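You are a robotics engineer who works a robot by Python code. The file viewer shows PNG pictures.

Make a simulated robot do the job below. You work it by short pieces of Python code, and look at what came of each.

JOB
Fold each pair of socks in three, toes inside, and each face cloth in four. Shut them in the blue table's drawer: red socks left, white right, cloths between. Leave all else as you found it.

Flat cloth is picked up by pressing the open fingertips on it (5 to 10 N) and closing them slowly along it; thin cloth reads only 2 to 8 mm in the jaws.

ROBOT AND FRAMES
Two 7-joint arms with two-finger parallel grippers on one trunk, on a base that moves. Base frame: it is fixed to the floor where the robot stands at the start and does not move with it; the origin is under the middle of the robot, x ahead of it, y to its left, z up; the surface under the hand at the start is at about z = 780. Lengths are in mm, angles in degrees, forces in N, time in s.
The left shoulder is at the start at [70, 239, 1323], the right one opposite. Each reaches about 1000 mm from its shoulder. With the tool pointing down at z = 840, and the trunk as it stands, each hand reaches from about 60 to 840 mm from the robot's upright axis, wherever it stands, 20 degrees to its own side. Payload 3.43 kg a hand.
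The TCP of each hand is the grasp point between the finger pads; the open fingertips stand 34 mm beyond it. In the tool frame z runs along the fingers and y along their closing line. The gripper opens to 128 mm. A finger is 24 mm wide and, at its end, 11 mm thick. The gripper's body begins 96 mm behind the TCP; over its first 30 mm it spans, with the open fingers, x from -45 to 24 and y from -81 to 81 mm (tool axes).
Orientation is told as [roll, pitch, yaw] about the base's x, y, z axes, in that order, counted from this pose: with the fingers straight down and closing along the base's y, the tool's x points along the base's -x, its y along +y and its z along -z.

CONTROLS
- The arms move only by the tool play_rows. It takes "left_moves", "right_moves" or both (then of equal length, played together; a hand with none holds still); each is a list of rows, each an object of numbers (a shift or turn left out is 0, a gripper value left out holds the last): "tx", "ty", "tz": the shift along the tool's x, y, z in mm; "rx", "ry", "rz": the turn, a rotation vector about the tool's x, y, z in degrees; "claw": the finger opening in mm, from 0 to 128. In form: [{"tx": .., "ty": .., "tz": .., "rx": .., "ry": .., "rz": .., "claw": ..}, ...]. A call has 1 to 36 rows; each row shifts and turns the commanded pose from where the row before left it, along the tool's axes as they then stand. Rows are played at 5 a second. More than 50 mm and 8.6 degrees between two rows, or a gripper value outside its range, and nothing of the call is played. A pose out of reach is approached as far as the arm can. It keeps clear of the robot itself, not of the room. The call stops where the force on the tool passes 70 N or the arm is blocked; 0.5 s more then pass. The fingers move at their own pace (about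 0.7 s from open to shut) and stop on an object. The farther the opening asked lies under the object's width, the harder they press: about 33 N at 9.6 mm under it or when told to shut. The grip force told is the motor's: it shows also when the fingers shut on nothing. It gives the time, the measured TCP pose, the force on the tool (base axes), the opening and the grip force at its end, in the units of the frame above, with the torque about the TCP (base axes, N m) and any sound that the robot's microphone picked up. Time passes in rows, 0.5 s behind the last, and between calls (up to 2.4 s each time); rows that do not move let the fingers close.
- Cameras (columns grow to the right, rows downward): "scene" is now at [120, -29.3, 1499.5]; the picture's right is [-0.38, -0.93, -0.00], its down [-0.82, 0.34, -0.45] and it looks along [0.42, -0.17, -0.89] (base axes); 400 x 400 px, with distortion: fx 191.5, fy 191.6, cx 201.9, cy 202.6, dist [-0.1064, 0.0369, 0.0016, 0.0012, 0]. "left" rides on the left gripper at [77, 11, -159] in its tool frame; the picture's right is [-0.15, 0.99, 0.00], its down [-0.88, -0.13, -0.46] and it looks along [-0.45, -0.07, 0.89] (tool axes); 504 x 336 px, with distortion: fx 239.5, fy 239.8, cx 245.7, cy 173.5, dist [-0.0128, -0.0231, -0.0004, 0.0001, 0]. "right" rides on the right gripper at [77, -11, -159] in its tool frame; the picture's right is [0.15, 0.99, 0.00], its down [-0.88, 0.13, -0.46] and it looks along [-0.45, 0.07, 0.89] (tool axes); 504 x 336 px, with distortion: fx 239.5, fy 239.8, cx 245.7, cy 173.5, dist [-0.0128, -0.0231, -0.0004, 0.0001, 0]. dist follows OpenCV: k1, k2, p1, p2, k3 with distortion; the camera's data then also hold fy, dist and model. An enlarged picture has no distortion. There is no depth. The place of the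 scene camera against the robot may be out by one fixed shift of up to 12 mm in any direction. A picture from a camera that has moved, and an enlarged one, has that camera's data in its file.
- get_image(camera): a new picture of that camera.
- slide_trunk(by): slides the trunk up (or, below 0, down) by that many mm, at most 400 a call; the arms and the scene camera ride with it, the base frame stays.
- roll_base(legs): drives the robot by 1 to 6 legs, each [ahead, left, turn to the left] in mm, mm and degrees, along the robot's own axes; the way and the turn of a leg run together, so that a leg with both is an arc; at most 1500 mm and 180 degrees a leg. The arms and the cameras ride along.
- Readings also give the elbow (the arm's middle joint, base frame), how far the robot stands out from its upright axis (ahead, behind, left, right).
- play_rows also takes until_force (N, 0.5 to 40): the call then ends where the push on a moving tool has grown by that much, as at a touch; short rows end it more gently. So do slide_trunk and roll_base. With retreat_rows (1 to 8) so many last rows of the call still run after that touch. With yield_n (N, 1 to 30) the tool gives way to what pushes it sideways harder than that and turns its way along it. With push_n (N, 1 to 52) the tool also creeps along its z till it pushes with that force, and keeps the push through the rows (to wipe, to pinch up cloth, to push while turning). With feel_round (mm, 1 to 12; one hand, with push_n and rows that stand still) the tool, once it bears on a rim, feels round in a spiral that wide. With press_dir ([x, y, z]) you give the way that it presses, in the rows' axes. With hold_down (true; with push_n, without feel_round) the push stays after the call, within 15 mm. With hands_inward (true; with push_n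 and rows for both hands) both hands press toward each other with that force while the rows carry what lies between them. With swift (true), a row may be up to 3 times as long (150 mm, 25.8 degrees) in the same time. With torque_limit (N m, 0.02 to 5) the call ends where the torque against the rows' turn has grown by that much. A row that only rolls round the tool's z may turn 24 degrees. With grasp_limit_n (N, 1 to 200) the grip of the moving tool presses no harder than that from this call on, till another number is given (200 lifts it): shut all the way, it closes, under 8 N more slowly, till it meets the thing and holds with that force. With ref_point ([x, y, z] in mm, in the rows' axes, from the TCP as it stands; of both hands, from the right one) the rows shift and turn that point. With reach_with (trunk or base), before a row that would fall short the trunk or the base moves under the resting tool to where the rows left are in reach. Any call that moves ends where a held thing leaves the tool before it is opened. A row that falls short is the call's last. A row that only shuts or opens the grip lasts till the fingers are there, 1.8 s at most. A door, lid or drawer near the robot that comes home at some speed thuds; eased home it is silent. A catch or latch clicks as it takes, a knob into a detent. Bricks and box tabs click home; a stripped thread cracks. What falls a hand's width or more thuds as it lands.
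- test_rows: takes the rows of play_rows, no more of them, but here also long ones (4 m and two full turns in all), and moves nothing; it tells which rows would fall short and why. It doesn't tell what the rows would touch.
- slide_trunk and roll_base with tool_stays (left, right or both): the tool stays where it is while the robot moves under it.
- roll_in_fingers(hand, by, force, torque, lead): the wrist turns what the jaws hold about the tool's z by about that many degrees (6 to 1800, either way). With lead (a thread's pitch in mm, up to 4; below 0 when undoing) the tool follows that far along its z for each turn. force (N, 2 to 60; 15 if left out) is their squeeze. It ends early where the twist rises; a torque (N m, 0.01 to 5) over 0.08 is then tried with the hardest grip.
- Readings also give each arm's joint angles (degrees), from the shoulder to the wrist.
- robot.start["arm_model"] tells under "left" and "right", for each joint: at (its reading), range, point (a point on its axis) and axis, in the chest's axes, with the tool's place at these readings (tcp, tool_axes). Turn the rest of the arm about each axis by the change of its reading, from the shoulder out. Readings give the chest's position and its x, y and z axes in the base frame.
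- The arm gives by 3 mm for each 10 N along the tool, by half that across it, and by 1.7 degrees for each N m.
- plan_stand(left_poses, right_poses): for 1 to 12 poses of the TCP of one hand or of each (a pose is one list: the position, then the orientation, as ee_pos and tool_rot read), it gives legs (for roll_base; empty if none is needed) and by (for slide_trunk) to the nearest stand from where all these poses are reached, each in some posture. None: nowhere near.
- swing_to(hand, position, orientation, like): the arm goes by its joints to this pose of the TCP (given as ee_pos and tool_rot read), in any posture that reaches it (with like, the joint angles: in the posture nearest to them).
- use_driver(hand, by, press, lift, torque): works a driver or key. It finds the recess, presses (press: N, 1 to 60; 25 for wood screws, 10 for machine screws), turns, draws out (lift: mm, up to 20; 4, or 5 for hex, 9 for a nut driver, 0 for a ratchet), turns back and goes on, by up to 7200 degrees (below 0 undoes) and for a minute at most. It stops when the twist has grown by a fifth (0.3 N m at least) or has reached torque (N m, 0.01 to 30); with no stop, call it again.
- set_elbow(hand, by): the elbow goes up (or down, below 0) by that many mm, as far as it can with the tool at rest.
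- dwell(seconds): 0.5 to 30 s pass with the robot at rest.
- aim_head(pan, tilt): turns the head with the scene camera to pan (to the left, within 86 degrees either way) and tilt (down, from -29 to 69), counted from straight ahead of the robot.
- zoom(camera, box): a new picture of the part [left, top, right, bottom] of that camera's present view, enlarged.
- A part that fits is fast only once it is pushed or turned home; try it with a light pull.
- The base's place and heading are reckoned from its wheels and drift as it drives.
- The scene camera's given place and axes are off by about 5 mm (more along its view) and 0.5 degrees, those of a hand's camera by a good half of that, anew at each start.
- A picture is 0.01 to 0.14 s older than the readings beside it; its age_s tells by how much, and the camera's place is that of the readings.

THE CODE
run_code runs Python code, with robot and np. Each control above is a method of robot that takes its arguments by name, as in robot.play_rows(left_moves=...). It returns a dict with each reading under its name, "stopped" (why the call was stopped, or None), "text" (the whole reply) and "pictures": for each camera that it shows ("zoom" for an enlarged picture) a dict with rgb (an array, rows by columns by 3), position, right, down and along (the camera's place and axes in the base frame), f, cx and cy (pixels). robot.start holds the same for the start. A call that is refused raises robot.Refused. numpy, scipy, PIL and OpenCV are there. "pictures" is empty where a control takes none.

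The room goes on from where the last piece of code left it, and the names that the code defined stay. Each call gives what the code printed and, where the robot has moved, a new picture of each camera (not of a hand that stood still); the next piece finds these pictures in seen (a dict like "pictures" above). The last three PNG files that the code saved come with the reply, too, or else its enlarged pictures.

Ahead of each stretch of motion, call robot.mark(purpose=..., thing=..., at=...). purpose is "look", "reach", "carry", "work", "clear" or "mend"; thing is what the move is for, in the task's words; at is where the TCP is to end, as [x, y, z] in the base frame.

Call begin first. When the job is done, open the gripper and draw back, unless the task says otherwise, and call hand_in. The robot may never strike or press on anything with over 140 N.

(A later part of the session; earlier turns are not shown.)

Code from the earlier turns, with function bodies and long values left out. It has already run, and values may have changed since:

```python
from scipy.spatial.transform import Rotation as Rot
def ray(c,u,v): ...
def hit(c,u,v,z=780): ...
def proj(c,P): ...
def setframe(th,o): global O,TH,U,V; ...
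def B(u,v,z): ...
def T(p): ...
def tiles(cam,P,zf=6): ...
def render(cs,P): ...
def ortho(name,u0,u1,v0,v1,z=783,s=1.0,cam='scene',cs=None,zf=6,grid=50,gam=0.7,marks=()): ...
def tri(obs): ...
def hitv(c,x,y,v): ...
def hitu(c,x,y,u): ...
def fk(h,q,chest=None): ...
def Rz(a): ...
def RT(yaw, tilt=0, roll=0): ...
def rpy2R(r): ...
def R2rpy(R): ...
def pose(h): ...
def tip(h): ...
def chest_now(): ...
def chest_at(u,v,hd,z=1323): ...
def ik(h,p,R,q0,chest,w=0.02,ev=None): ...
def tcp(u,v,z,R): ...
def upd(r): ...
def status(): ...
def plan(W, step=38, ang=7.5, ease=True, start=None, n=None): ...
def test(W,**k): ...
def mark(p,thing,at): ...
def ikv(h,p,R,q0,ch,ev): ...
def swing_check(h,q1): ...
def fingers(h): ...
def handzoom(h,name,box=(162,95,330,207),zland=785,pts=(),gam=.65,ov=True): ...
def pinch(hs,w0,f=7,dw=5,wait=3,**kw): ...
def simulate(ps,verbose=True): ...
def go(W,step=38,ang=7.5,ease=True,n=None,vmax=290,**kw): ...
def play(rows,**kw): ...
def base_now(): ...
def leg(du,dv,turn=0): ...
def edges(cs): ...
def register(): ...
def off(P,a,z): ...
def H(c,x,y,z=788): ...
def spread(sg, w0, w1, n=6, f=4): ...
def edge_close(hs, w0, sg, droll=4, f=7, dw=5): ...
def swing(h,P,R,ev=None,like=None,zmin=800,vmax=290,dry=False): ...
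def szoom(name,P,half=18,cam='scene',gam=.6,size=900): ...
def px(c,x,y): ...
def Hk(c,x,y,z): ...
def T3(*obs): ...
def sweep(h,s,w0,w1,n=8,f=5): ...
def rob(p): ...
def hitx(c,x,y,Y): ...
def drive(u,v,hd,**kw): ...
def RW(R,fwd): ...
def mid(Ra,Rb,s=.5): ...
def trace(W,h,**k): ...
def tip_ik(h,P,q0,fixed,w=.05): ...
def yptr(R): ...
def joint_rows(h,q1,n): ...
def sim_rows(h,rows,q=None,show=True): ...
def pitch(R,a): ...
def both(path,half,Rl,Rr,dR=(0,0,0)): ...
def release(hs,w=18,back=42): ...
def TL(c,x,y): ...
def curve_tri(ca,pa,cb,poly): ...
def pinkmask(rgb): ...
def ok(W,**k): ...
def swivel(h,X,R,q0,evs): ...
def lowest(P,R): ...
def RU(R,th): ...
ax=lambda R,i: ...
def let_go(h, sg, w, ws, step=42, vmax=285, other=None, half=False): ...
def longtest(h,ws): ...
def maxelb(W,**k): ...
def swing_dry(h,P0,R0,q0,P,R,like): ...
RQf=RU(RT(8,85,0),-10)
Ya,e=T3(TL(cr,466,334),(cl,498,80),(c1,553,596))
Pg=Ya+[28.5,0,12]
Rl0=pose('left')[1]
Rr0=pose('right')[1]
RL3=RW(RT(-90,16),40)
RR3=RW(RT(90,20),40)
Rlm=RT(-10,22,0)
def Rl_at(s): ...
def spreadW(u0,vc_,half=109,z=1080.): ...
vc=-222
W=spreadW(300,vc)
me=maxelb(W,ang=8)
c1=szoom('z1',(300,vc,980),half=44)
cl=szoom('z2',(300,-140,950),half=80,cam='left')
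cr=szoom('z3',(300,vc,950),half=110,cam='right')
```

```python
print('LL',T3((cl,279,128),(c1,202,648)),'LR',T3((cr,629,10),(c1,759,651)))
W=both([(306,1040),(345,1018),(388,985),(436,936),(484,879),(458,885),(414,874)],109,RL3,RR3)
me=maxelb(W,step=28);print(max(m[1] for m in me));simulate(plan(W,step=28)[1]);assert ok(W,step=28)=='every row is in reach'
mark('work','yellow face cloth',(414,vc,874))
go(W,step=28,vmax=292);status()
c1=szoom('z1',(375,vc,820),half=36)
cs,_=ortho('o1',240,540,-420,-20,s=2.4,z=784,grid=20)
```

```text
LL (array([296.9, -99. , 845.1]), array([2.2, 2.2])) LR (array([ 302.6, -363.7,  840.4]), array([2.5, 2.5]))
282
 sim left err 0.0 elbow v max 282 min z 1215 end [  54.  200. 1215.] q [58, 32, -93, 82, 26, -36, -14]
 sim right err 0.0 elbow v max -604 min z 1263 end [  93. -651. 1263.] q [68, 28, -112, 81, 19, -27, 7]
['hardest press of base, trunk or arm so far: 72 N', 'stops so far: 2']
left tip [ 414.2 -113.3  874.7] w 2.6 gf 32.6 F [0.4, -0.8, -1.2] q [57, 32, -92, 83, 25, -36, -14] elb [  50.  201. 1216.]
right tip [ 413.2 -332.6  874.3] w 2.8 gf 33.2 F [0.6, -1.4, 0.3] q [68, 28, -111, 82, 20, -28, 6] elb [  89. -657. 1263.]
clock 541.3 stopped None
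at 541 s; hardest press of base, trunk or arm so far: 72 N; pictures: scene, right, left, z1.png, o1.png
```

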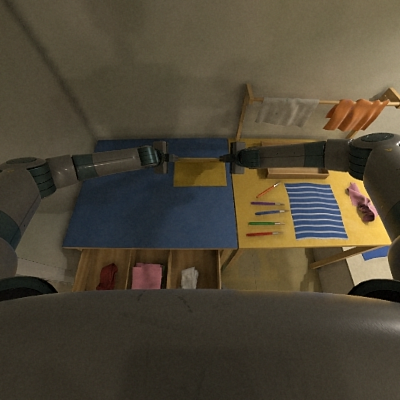

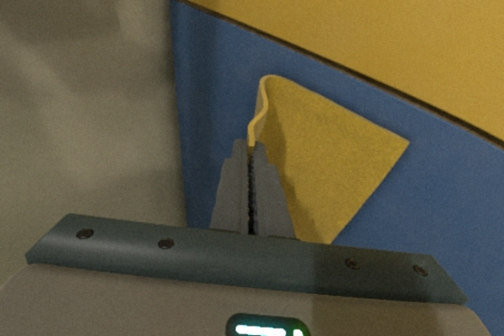

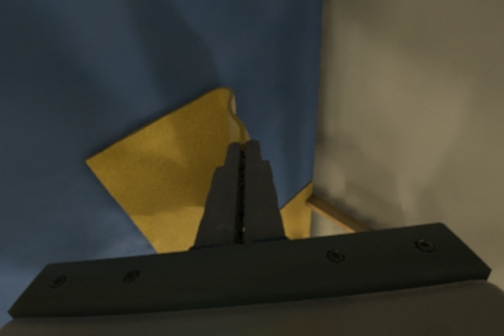

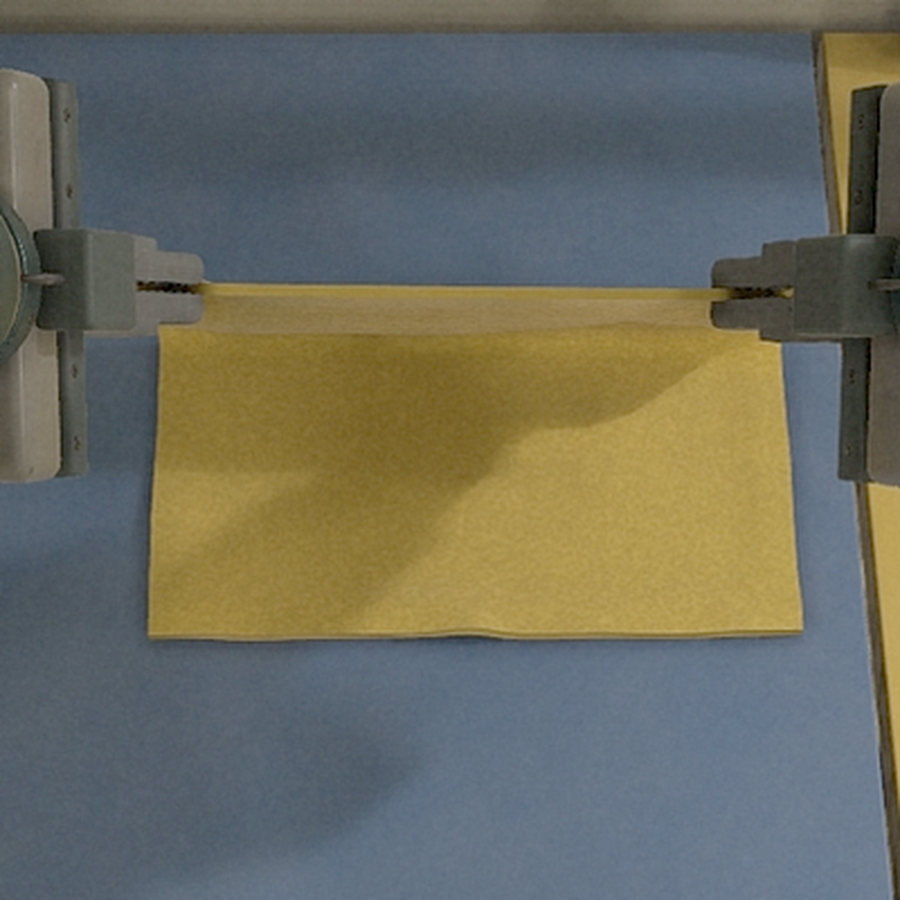

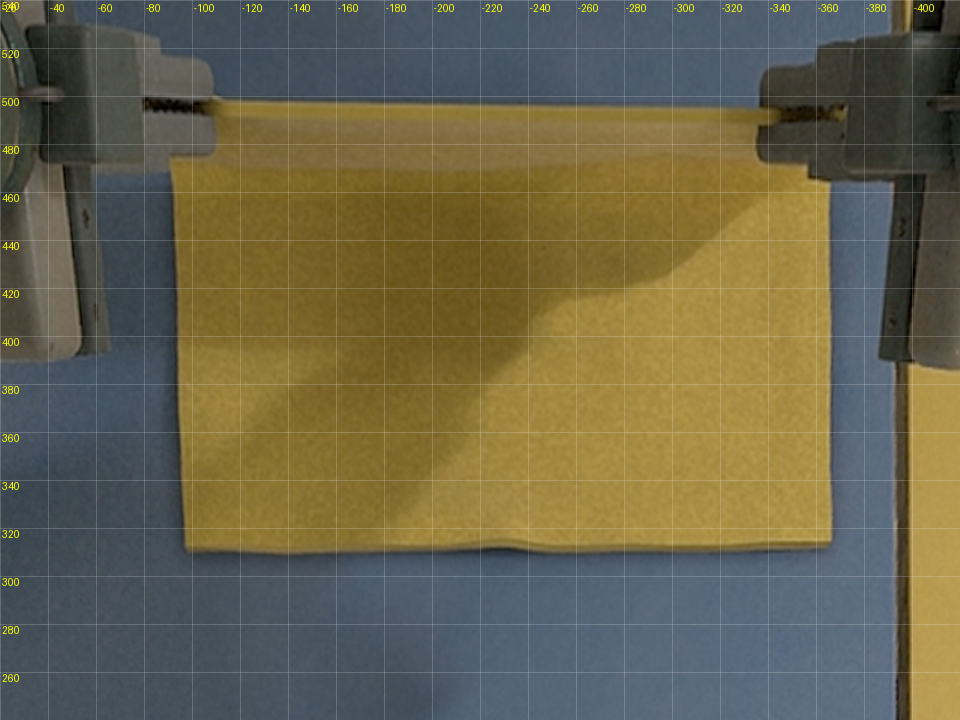

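```python
RL4=RW(RT(-90,16),42);RR4=RW(RT(90,20),42)
W={'left':[((375,-115,852),RL3),((345,-117,821),RL4),((333,-117,802),RL4)],'right':[((376,-333,852),RR3),((348,-335,821),RR4),((336,-335,802),RR4)]}
simulate(plan(W,step=24)[1]);assert ok(W,step=24)=='every row is in reach'
print(lowest((336,-335,802),RR4),T(tcp(336,-335,802,RR4)+RR4@np.array([77,-11,-159])).round())
mark('work','yellow face cloth',(335,vc,802))
go(W,step=24,vmax=280);status()
c1=szoom('z1',(375,vc,800),half=36)
cs,_=ortho('o1',270,500,-420,-40,s=2.6,z=788,grid=20)
```

```text
sim left err 0.0 elbow v max 212 min z 1150 end [  -6.  209. 1150.] q [44, 33, -88, 87, 5, -38, -5]
 sim right err 0.0 elbow v max -658 min z 1185 end [  35. -671. 1185.] q [53, 31, -103, 85, 0, -32, 12]
[ 200. -402.  832.] [ 240. -473.  925.]
['hardest press of base, trunk or arm so far: 72 N', 'stops so far: 2']
left tip [ 332.8 -116.5  801.6] w 2.6 gf 32.8 F [1.0, -0.7, -0.7] q [44, 34, -89, 87, 4, -38, -4] elb [  -8.  211. 1153.]
right tip [ 336.2 -335.3  801.8] w 2.8 gf 32.7 F [0.2, -1.3, 0.2] q [53, 31, -103, 85, 0, -33, 12] elb [  33. -675. 1185.]
clock 543.2 stopped None
at 543 s; hardest press of base, trunk or arm so far: 72 N; pictures: scene, right, left, z1.png, o1.png
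```

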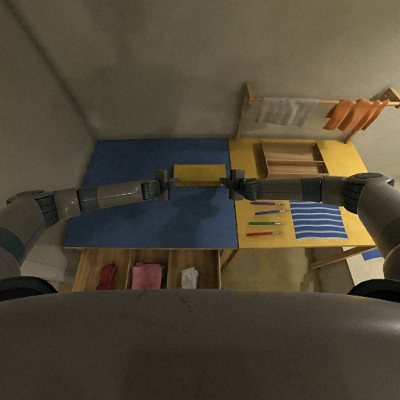

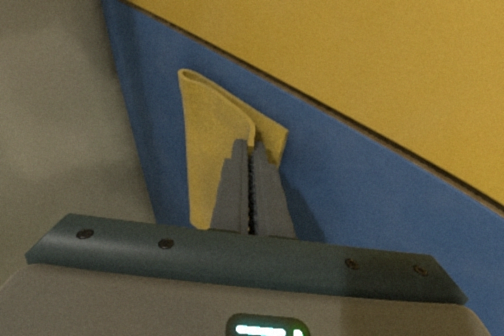

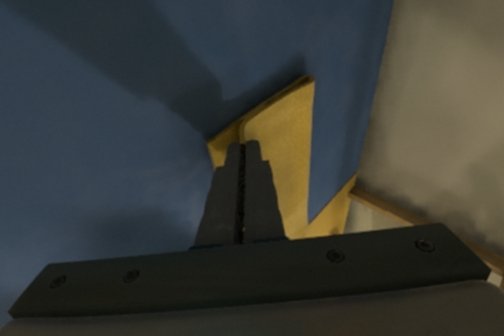

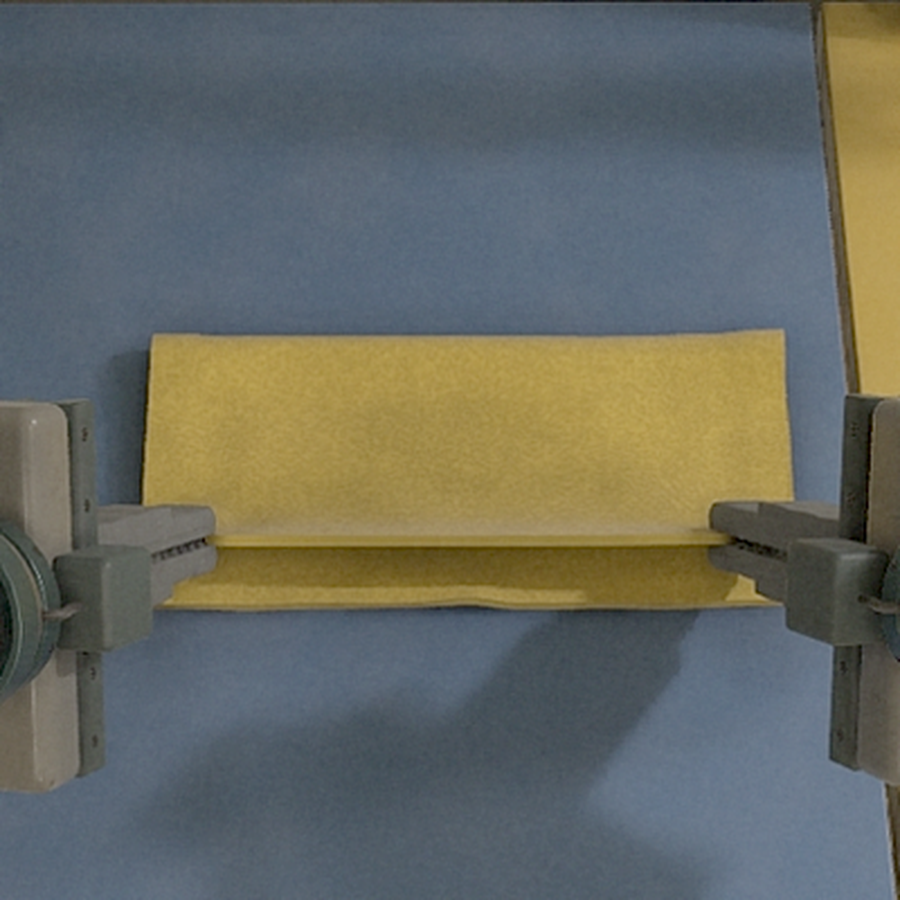

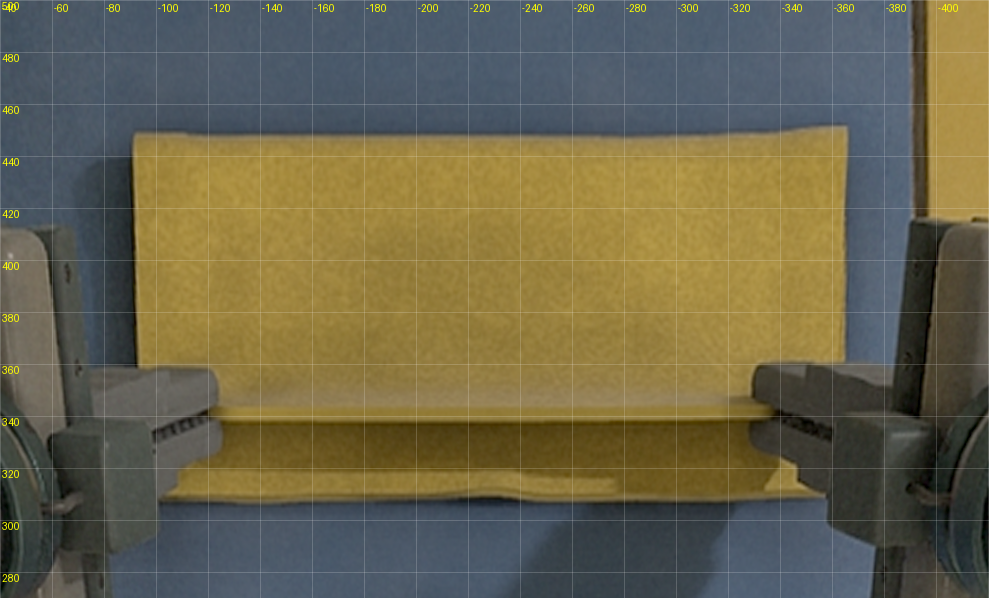

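```python
RP=RT(1,34,-8);RWAIT=RT(20,18,12)
pl,pr=tip('left'),tip('right');Rl0,Rr0=pose('left')[1],pose('right')[1]
sl=pl+ax(Rl0,1)*7.5;sr=pr-ax(Rr0,1)*7.5
W={'left':[(sl-ax(Rl0,2)*22+[-3,0,0],None,18),(sl-ax(Rl0,2)*55,mid(Rl0,RP,.12),20),((335,-98,850),mid(Rl0,RP,.6),32),((363,-97,822),RP,42)],
   'right':[(sr-ax(Rr0,2)*22+[-3,0,0],None,18),(sr-ax(Rr0,2)*55,mid(Rr0,RWAIT,.08),20),((240,-450,885),mid(Rr0,RWAIT,.55),32),((170,-540,900),RWAIT,44)]}
rows,ps=plan(W,38,start={'left':(sl,Rl0,18),'right':(sr,Rr0,18)});simulate(ps)
for h,s in (('left',1),('right',-1)): rows[h]=[dict(ty=s*3.75,claw=11),dict(ty=s*3.75,claw=18)]+rows[h]
t=robot.test_rows(left_moves=rows['left'],right_moves=rows['right'])['text'].split('\nat ')[0];print(t,len(rows['left']));assert t=='every row is in reach'
print(max(m[1] for m in maxelb(W)))
mark('reach','yellow face cloth',(383,-100,791))
play(rows);status()
cs,_=ortho('o1',270,500,-420,-40,s=2.6,z=788,grid=20)
c=handzoom('left','l',box=(130,50,382,218),zland=789)
```

```text
sim left err 0.0 elbow v max 242 min z 1092 end [ -39.  158. 1092.] q [32, 25, -56, 84, 19, -57, 50]
 sim right err 0.0 elbow v max -688 min z 1196 end [ -82. -848. 1309.] q [59, 64, -96, 112, 62, -43, 33]
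every row is in reach 17
243
['hardest press of base, trunk or arm so far: 72 N', 'stops so far: 2']
left tip [363.9 -96.5 822.5] w 42.6 gf 0.1 F [0.4, 0.6, 0.4] q [32, 25, -55, 85, 19, -58, 50] elb [ -44.  157. 1092.]
right tip [ 170.2 -539.7  899.5] w 43.8 gf 0.0 F [0.4, -1.1, -0.3] q [59, 64, -96, 113, 62, -44, 34] elb [ -83. -851. 1308.]
clock 548.4 stopped None
at 548 s; hardest press of base, trunk or arm so far: 72 N; pictures: scene, right, left, o1.png, l.png
```

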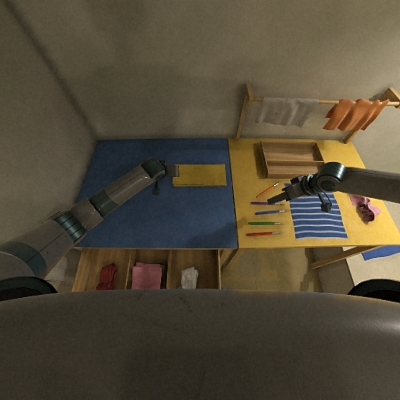

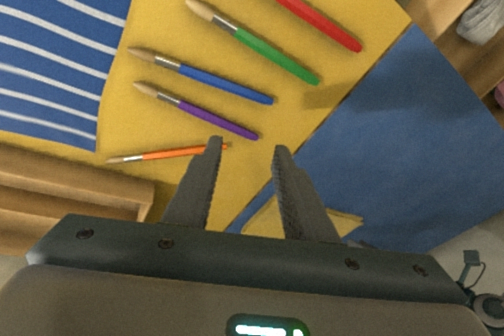

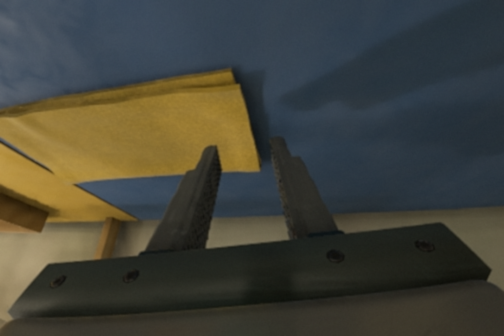

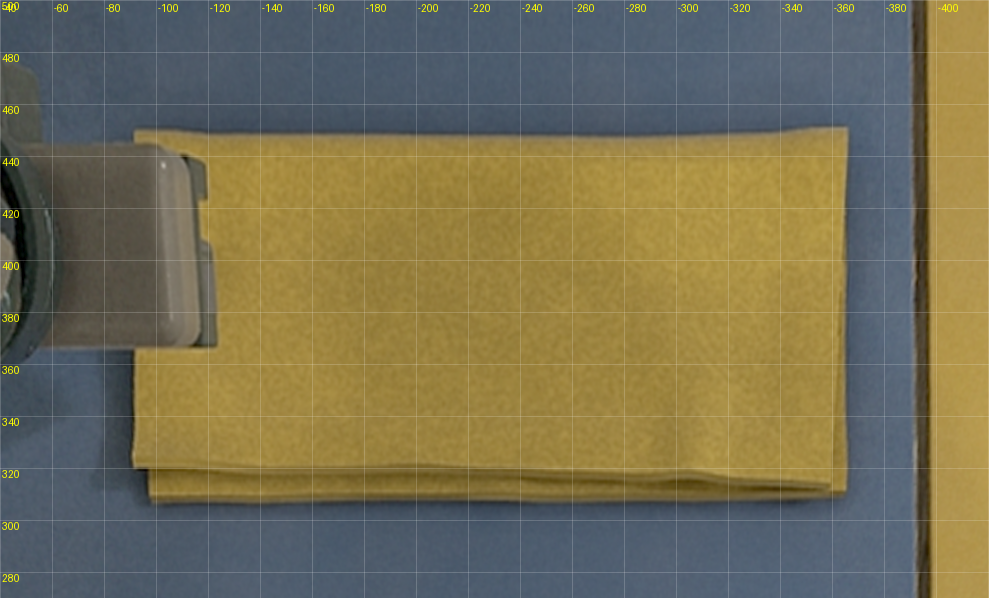

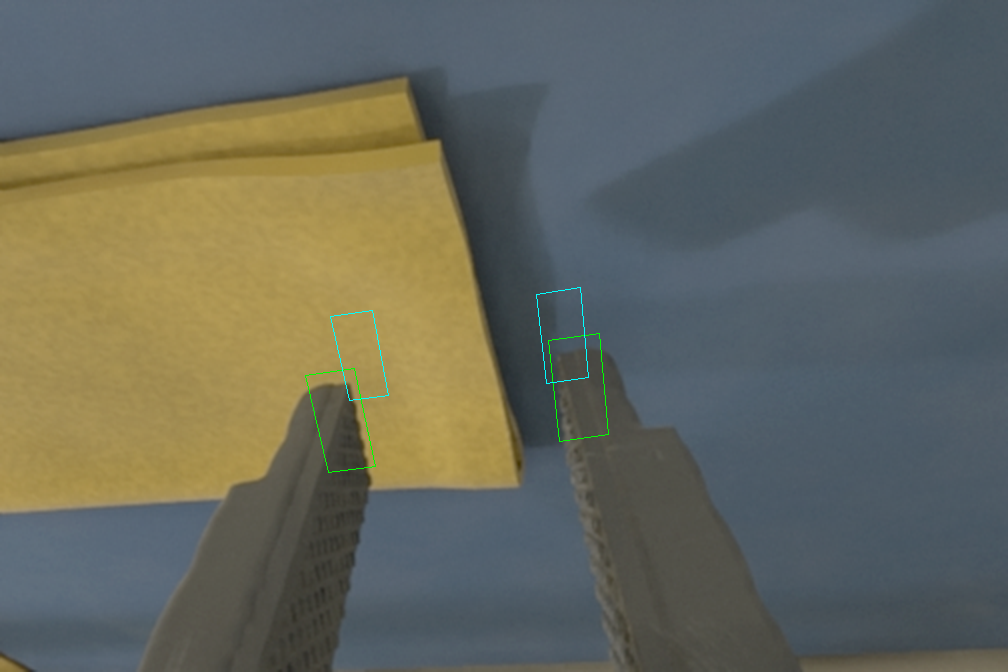

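```python
print(H(c,485,310,788))
W={'left':[((385,-101,792),RP,42)]};assert ok(W,step=20)=='every row is in reach'
go(W,step=20)
play({'left':[{},{},{}]},push_n=7);status()
edge_close(['left'],42,{'left':1},droll=6,f=7);status()
cl=handzoom('left','l0',box=(130,40,382,208),ov=False)
Rp=pose('left')[1];p=tip('left')
arc=[((p[0],-148,835),RU(Rp,6)),((p[0],-188,868),RU(Rp,13)),((p[0],-232,879),RU(Rp,20)),((p[0]-1,-277,866),RU(Rp,26)),((p[0]-2,-318,836),RW(RU(Rp,31),3)),((p[0]-3,-344,812),RW(RU(Rp,34),5))]
W={'left':arc};trace(W,'left',step=28);print(ok(W,step=28))
```

```text
[373.9 -92.8 788. ]
['hardest press of base, trunk or arm so far: 72 N', 'stops so far: 2']
['hardest press of base, trunk or arm so far: 72 N', 'stops so far: 2']
left tip [ 386.2 -101.6  790.3] w 42.8 gf 0.6 F [-3.1, 3.9, 6.6] q [33, 21, -55, 74, 20, -51, 47] elb [ -31.  130. 1089.]
right tip [ 169.3 -539.6  899.9] w 43.8 gf 0.0 F [0.3, -1.3, -0.2] q [59, 64, -96, 113, 62, -44, 34] elb [ -82. -850. 1308.]
clock 550.7 stopped None
['hardest press of base, trunk or arm so far: 72 N', 'stops so far: 2']
left tip [ 388.1 -121.   791.2] w 8.0 gf 32.3 F [0.6, 3.1, 6.7] q [33, 22, -55, 73, 26, -46, 42] elb [ -31.  134. 1090.]
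right tip [ 169.8 -539.6  899.7] w 43.8 gf 0.2 F [0.2, -1.2, -0.3] q [59, 64, -96, 113, 62, -44, 34] elb [ -83. -851. 1308.]
clock 553.4 stopped None
1 [ 34  21 -55  75  24 -49  44] 0.0 [ -24.  128. 1092.]
2 [ 35  20 -56  78  21 -56  45] 0.0 [ -16.  119. 1096.]
3 [ 37  18 -57  80  18 -62  47] 0.0 [  -5.  104. 1099.]
4 [ 39  15 -58  80  15 -68  48] 0.0 [   8.   83. 1104.]
5 [ 41  11 -60  79  13 -73  49] 0.0 [  20.   56. 1109.]
6 [ 42   7 -62  76  10 -76  49] 0.0 [  31.   23. 1115.]
7 [ 43   2 -64  70   8 -78  50] 0.0 [  36.  -12. 1120.]
8 [ 44  -3 -66  64   5 -78  50] 0.0 [  39.  -49. 1126.]
9 [ 45  -7 -69  56   2 -76  52] 0.0 [  35.  -83. 1130.]
10 [ 45 -12 -71  46  -1 -72  55] 0.0 [  29. -122. 1137.]
11 [ 45 -18 -72  36  -4 -68  57] 0.0 [  21. -160. 1148.]
12 [ 46 -21 -73  28  -5 -64  59] 0.0 [  15. -185. 1158.]
left hand would fall short: row 12 (row 12: the arm would meet the robot's body; short by 11.0 mm and 1.0 degrees; the last pose is in reach with the trunk moved by -100.0 mm; with reach_with the robot looks for a place from which the rows are in reach)
at 553 s; hardest press of base, trunk or arm so far: 72 N; pictures: scene, left, l0.png
```

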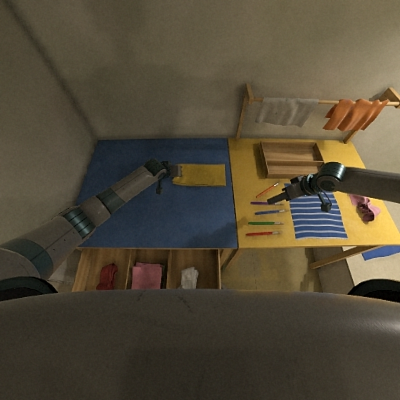

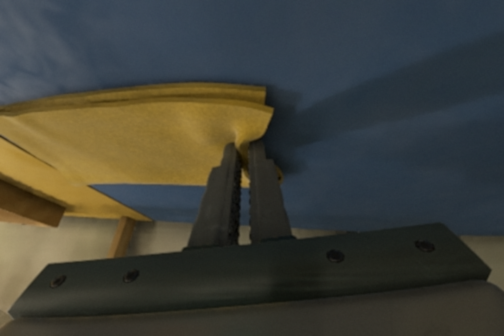

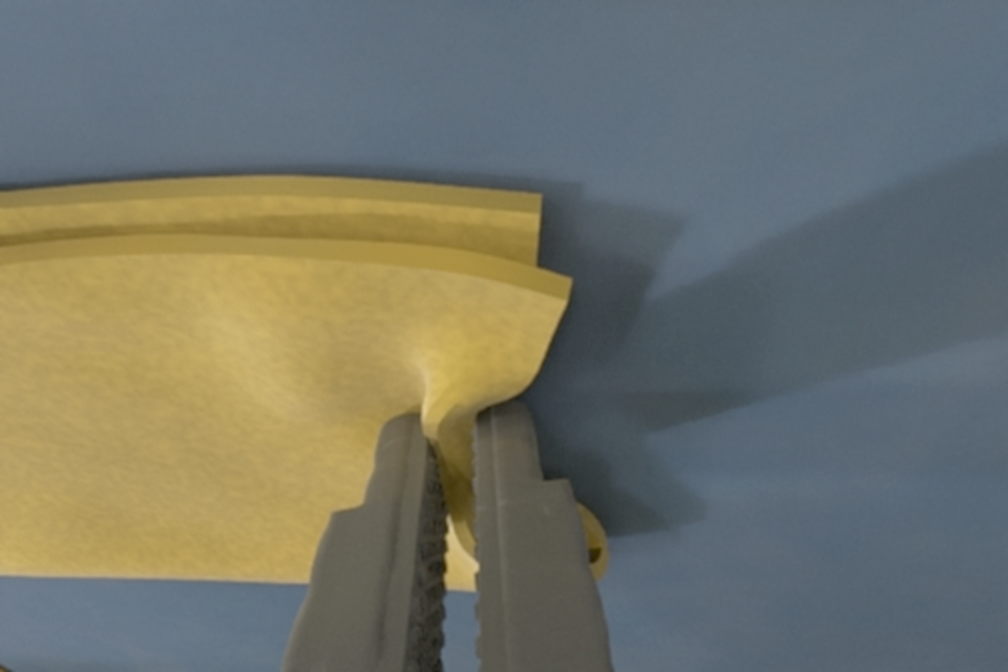

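```python
arc=[((p[0],-148,835),RU(Rp,5)),((p[0],-188,868),RU(Rp,11)),((p[0],-232,879),RU(Rp,17)),((p[0]-1,-277,866),RW(RU(Rp,22),2)),((p[0]-3,-318,836),RW(RU(Rp,26),5)),((p[0]-4,-343,812),RW(RU(Rp,28),7))]
W={'left':arc};t=ok(W,step=28);print(t);simulate(plan(W,step=28)[1]);assert t=='every row is in reach'
mark('work','yellow face cloth',(p[0]-4,-343,812))
go({'left':arc[:2]},step=28);status()
cl=handzoom('left','l',box=(100,0,400,200),ov=False)
c1=szoom('z1',(380,-210,820),half=28)
```

```text
every row is in reach
 sim left err 0.0 elbow v max 129 min z 1092 end [  15. -139. 1131.] q [43, -15, -72, 41, -6, -65, 61]
['hardest press of base, trunk or arm so far: 72 N', 'stops so far: 2']
left tip [ 387.5 -188.1  864.2] w 7.6 gf 31.4 F [0.9, 1.1, -0.6] q [38, 15, -58, 81, 16, -68, 48] elb [   6.   80. 1101.]
right tip [ 170.2 -539.7  899.5] w 43.8 gf 0.0 F [-0.2, -0.9, -0.5] q [59, 64, -96, 113, 62, -44, 34] elb [ -83. -851. 1308.]
clock 555.7 stopped None
at 556 s; hardest press of base, trunk or arm so far: 72 N; pictures: scene, left, l.png, z1.png
```

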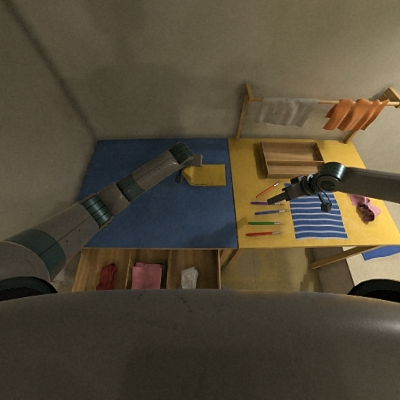

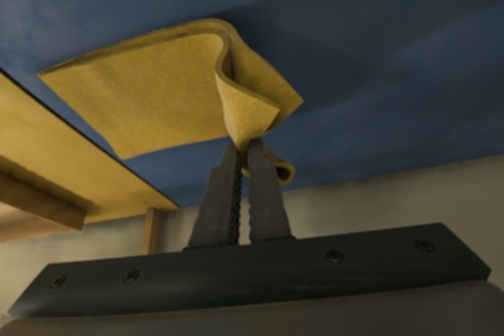

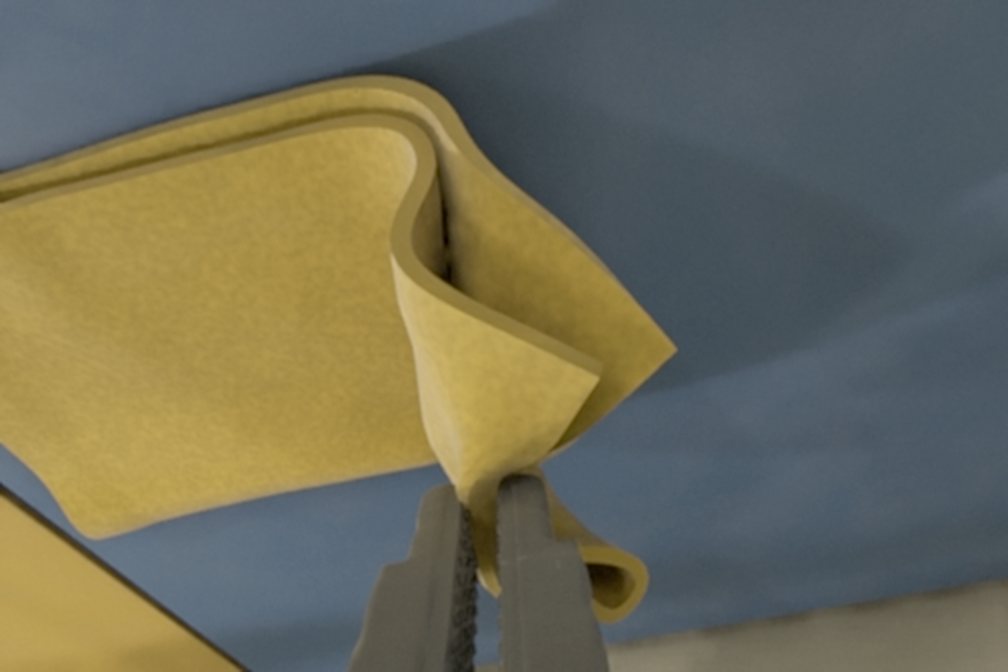

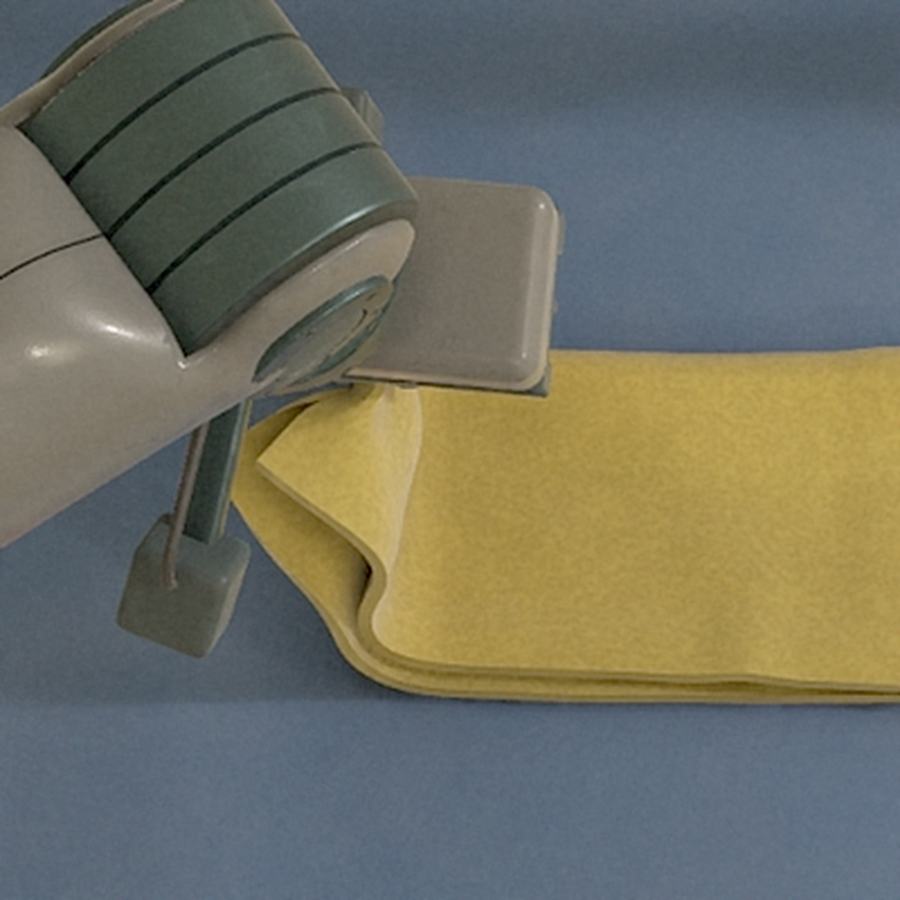

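```python
W={'left':arc[2:]};assert ok(W,step=28)=='every row is in reach'
go(W,step=28);status()
cl=handzoom('left','l',box=(100,0,400,200),ov=False)
cs,_=ortho('o1',280,500,-410,-170,s=3.5,z=790,grid=20)
c1=szoom('z1',(380,-300,800),half=22)
```

```text
['hardest press of base, trunk or arm so far: 72 N', 'stops so far: 2']
left tip [ 384.4 -343.1  811.3] w 7.0 gf 29.3 F [0.3, 1.3, -0.6] q [42, -14, -70, 44, -8, -67, 60] elb [  12. -133. 1124.]
right tip [ 170.3 -539.6  899.6] w 43.8 gf 0.0 F [-0.4, -1.1, -0.4] q [60, 64, -96, 113, 62, -44, 35] elb [ -82. -850. 1307.]
clock 557.8 stopped None
at 558 s; hardest press of base, trunk or arm so far: 72 N; pictures: scene, left, l.png, o1.png, z1.png
```

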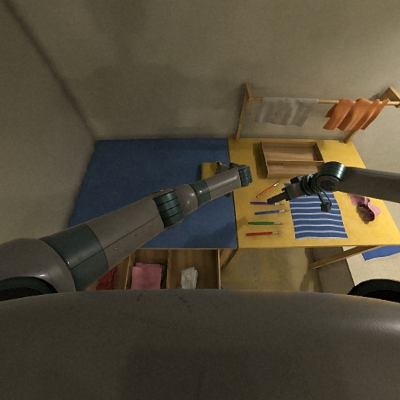

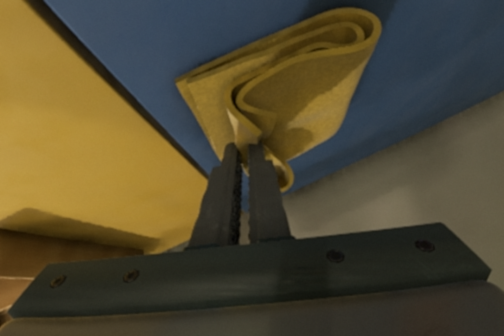

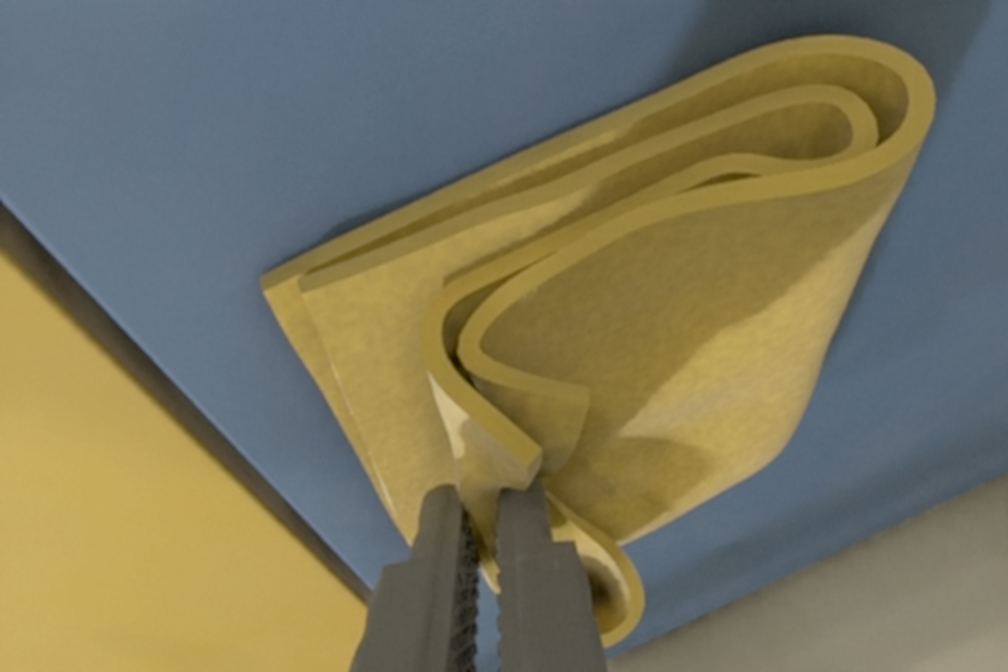

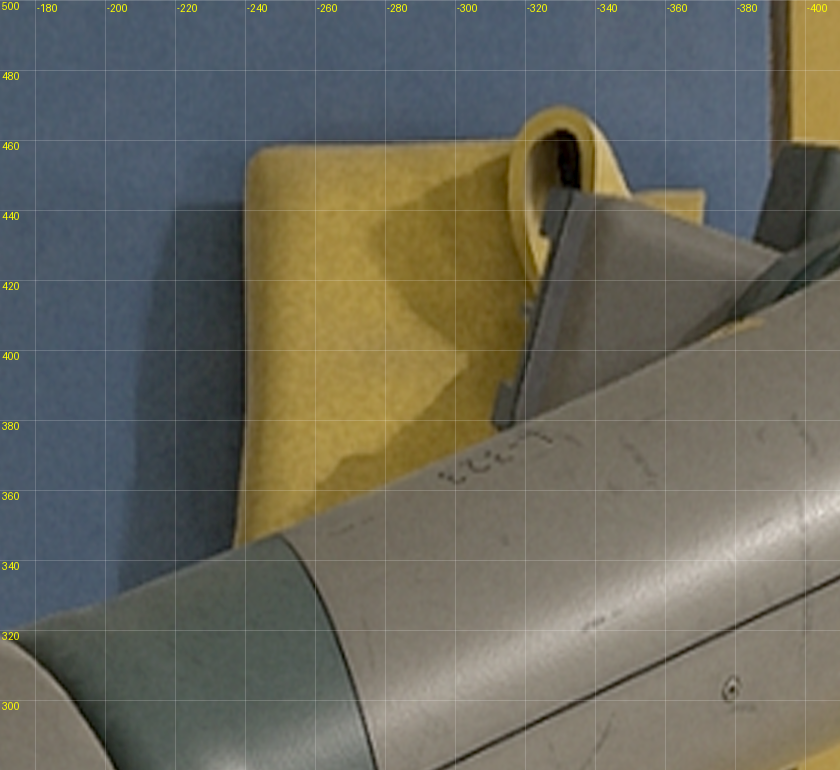

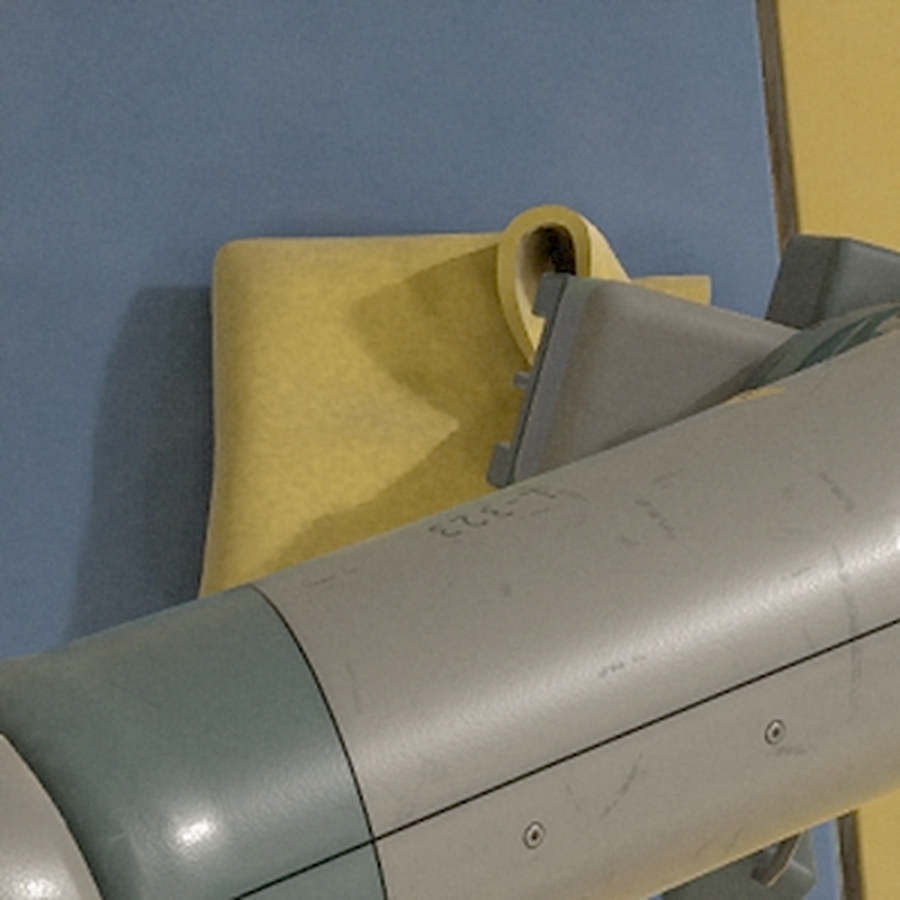

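```python
p0=tip('left');R0_=pose('left')[1];y=ax(R0_,1);z=ax(R0_,2);s0=p0+y*10
RY=RT(15,34,0)
ws=[(s0-z*16+[0,-5,0],None,27),(s0-z*52+[0,-8,0],None,28),((335,-280,895),mid(R0_,RY,.3),30),((345,-60,915),mid(R0_,RY,.7),36),((390,150,915),RY,42)]
print(max(m[1] for m in maxelb({'left':ws},step=42)))
mark('clear','yellow face cloth',(390,150,915))
let_go('left',1,27,ws);status()
cs,_=ortho('o1',280,500,-410,-170,s=3.5,z=792,grid=20)
c1=szoom('z1',(380,-300,800),half=20)
```

```text
301
['hardest press of base, trunk or arm so far: 72 N', 'stops so far: 2']
left tip [389.  150.5 915. ] w 41.2 gf 0.1 F [-0.3, 0.8, -0.5] q [33, 41, -43, 90, 25, -68, 50] elb [ -64.  263. 1151.]
right tip [ 170.2 -539.2  899.7] w 43.8 gf 0.0 F [0.0, -1.1, -0.3] q [59, 64, -96, 113, 62, -44, 34] elb [ -83. -851. 1308.]
clock 561.8 stopped None
at 562 s; hardest press of base, trunk or arm so far: 72 N; pictures: scene, left, o1.png, z1.png
```

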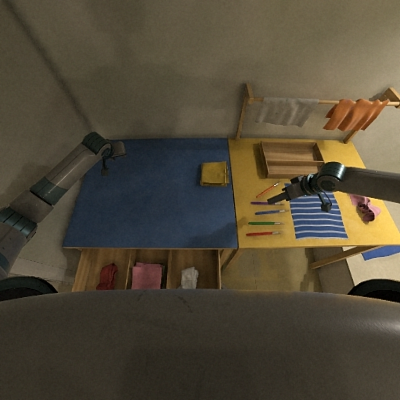

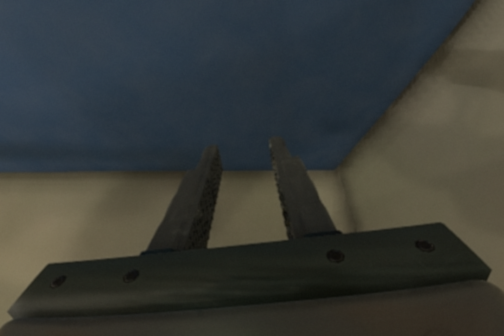

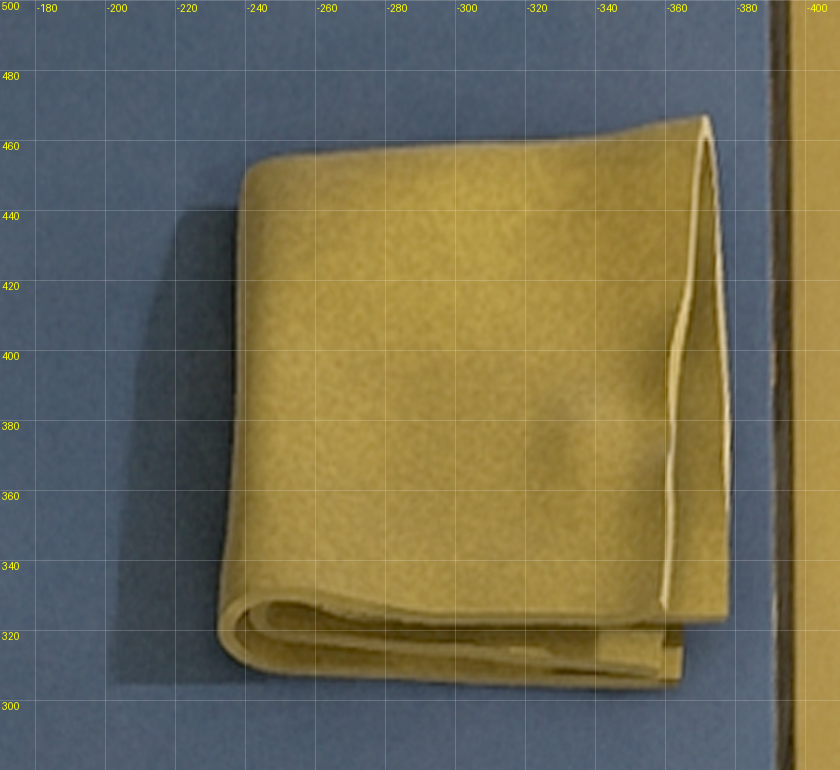

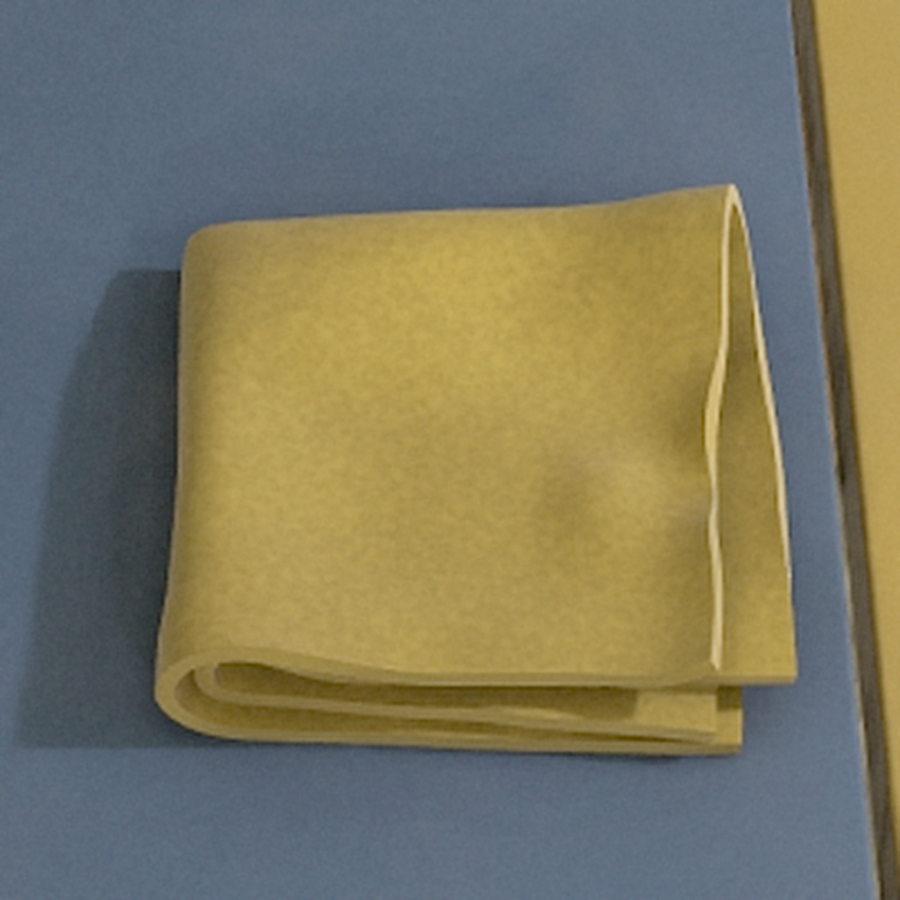

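```python
RG=RU(RT(-2,22,0),-13);Rr0=pose('right')[1]
RG2=RG@Rot.from_euler('x',11,degrees=True).as_matrix();RD=RW(Rz(92)@RG2,-9)
app=[((280,-380,905),mid(Rr0,RG,.6),50),((367,-240,845),RG,56)]
dn=[((385,-248,795),RG,56)]
car=[((386,-273,797),RG2),((370,-290,855),mid(RG2,RD,.08)),((290,-255,925),mid(RG2,RD,.3)),((90,-120,940),mid(RG2,RD,.75)),((-46,-8,920),RD),((-48,4,850),RD),((-100,2,810),RD),((-158,4,725),RD)]
print(longtest('right',app+dn+car));trace({'right':app+dn+car},'right',step=48)
print(ok({'right':app},step=42))
```

```text
every row is in reach
1 [ 60  61 -95 112  58 -47  41] 0.0 [ -63. -835. 1298.]
2 [ 60  55 -94 112  52 -54  50] 0.0 [ -31. -808. 1282.]
3 [ 60  48 -93 111  48 -60  57] 0.0 [   1. -776. 1267.]
4 [ 61  42 -93 108  45 -67  63] 0.0 [  31. -738. 1255.]
5 [ 62  35 -93 104  43 -72  68] 0.0 [  58. -696. 1245.]
6 [ 62  28 -93  98  42 -76  70] 0.0 [  80. -650. 1238.]
7 [ 62  20 -93  90  42 -78  72] 0.0 [  98. -595. 1229.]
8 [ 62  12 -93  80  41 -79  73] 0.0 [ 107. -537. 1220.]
9 [ 61   5 -94  69  40 -77  72] 0.0 [ 108. -484. 1212.]
10 [ 60   0 -95  58  39 -74  71] 0.0 [ 102. -447. 1204.]
11 [ 57  -3 -95  46  39 -67  67] 0.0 [  89. -420. 1189.]
12 [ 57  -7 -96  40  38 -69  67] 0.0 [  84. -397. 1189.]
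13 [ 57 -10 -98  34  37 -72  66] 0.0 [  78. -374. 1189.]
14 [ 60   0 -98  55  37 -78  68] 0.0 [ 101. -443. 1204.]
15 [ 63   5 -99  69  37 -82  68] 0.0 [ 112. -485. 1221.]
16 [ 65   9 -99  80  37 -85  68] 0.0 [ 118. -511. 1235.]
17 [  66   11 -100   89   38  -87   67] 0.0 [ 121. -526. 1244.]
18 [  67   12 -101   95   37  -87   66] 0.0 [ 121. -535. 1248.]
19 [  67   12 -103  101   36  -87   65] 0.0 [ 121. -538. 1249.]
20 [  67   12 -104  105   35  -87   63] 0.0 [ 121. -537. 1248.]
21 [  67   11 -105  109   34  -87   62] 0.0 [ 121. -531. 1247.]
22 [  67   10 -107  112   33  -86   61] 0.0 [ 122. -520. 1245.]
23 [  67    8 -108  115   32  -86   59] 0.0 [ 122. -507. 1242.]
24 [  66    6 -109  117   32  -85   57] 0.0 [ 121. -491. 1239.]
25 [  66    3 -111  118   31  -85   56] 0.0 [ 119. -472. 1235.]
26 [  64   -1 -112  118   30  -85   55] 0.0 [ 113. -443. 1226.]
27 [  63   -5 -113  118   30  -85   54] 0.0 [ 104. -410. 1217.]
28 [  62   -9 -115  116   29  -83   52] 0.0 [  95. -384. 1210.]
29 [  61  -10 -116  114   29  -80   48] 0.0 [  91. -373. 1210.]
30 [  59  -11 -118  110   27  -76   47] 0.0 [  81. -369. 1195.]
31 [  56  -11 -121  104   24  -72   47] 0.0 [  66. -369. 1174.]
32 [  52  -12 -124  103   20  -73   49] 0.0 [  46. -362. 1151.]
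33 [  47  -13 -127  100   17  -74   50] 0.0 [  22. -356. 1129.]
34 [  43  -14 -130   96   13  -72   51] 0.0 [  -2. -351. 1109.]
35 [  40  -14 -132   92   11  -70   52] 0.0 [ -22. -348. 1094.]
36 [  38  -15 -133   89   10  -69   52] 0.0 [ -32. -346. 1087.]
every row is in reach
at 562 s; hardest press of base, trunk or arm so far: 72 N; pictures: scene
```

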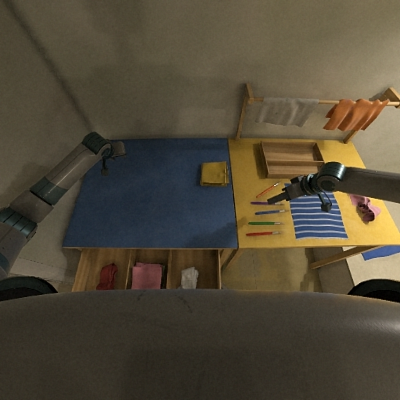

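```python
mark('reach','yellow face cloth',(385,-248,795))
go({'right':app},step=42);status()
c=handzoom('right','r',box=(130,60,382,228),zland=794)
```

```text
['hardest press of base, trunk or arm so far: 72 N', 'stops so far: 2']
left tip [389.2 151.7 913.9] w 41.2 gf 0.1 F [0.1, 0.5, -0.5] q [33, 41, -43, 90, 25, -68, 51] elb [ -64.  262. 1151.]
right tip [ 366.8 -240.7  844.9] w 55.8 gf 0.1 F [-0.2, -0.1, 0.3] q [60, 1, -94, 62, 38, -77, 72] elb [ 102. -457. 1205.]
clock 565.3 stopped None
at 565 s; hardest press of base, trunk or arm so far: 72 N; pictures: scene, right, r.png
```

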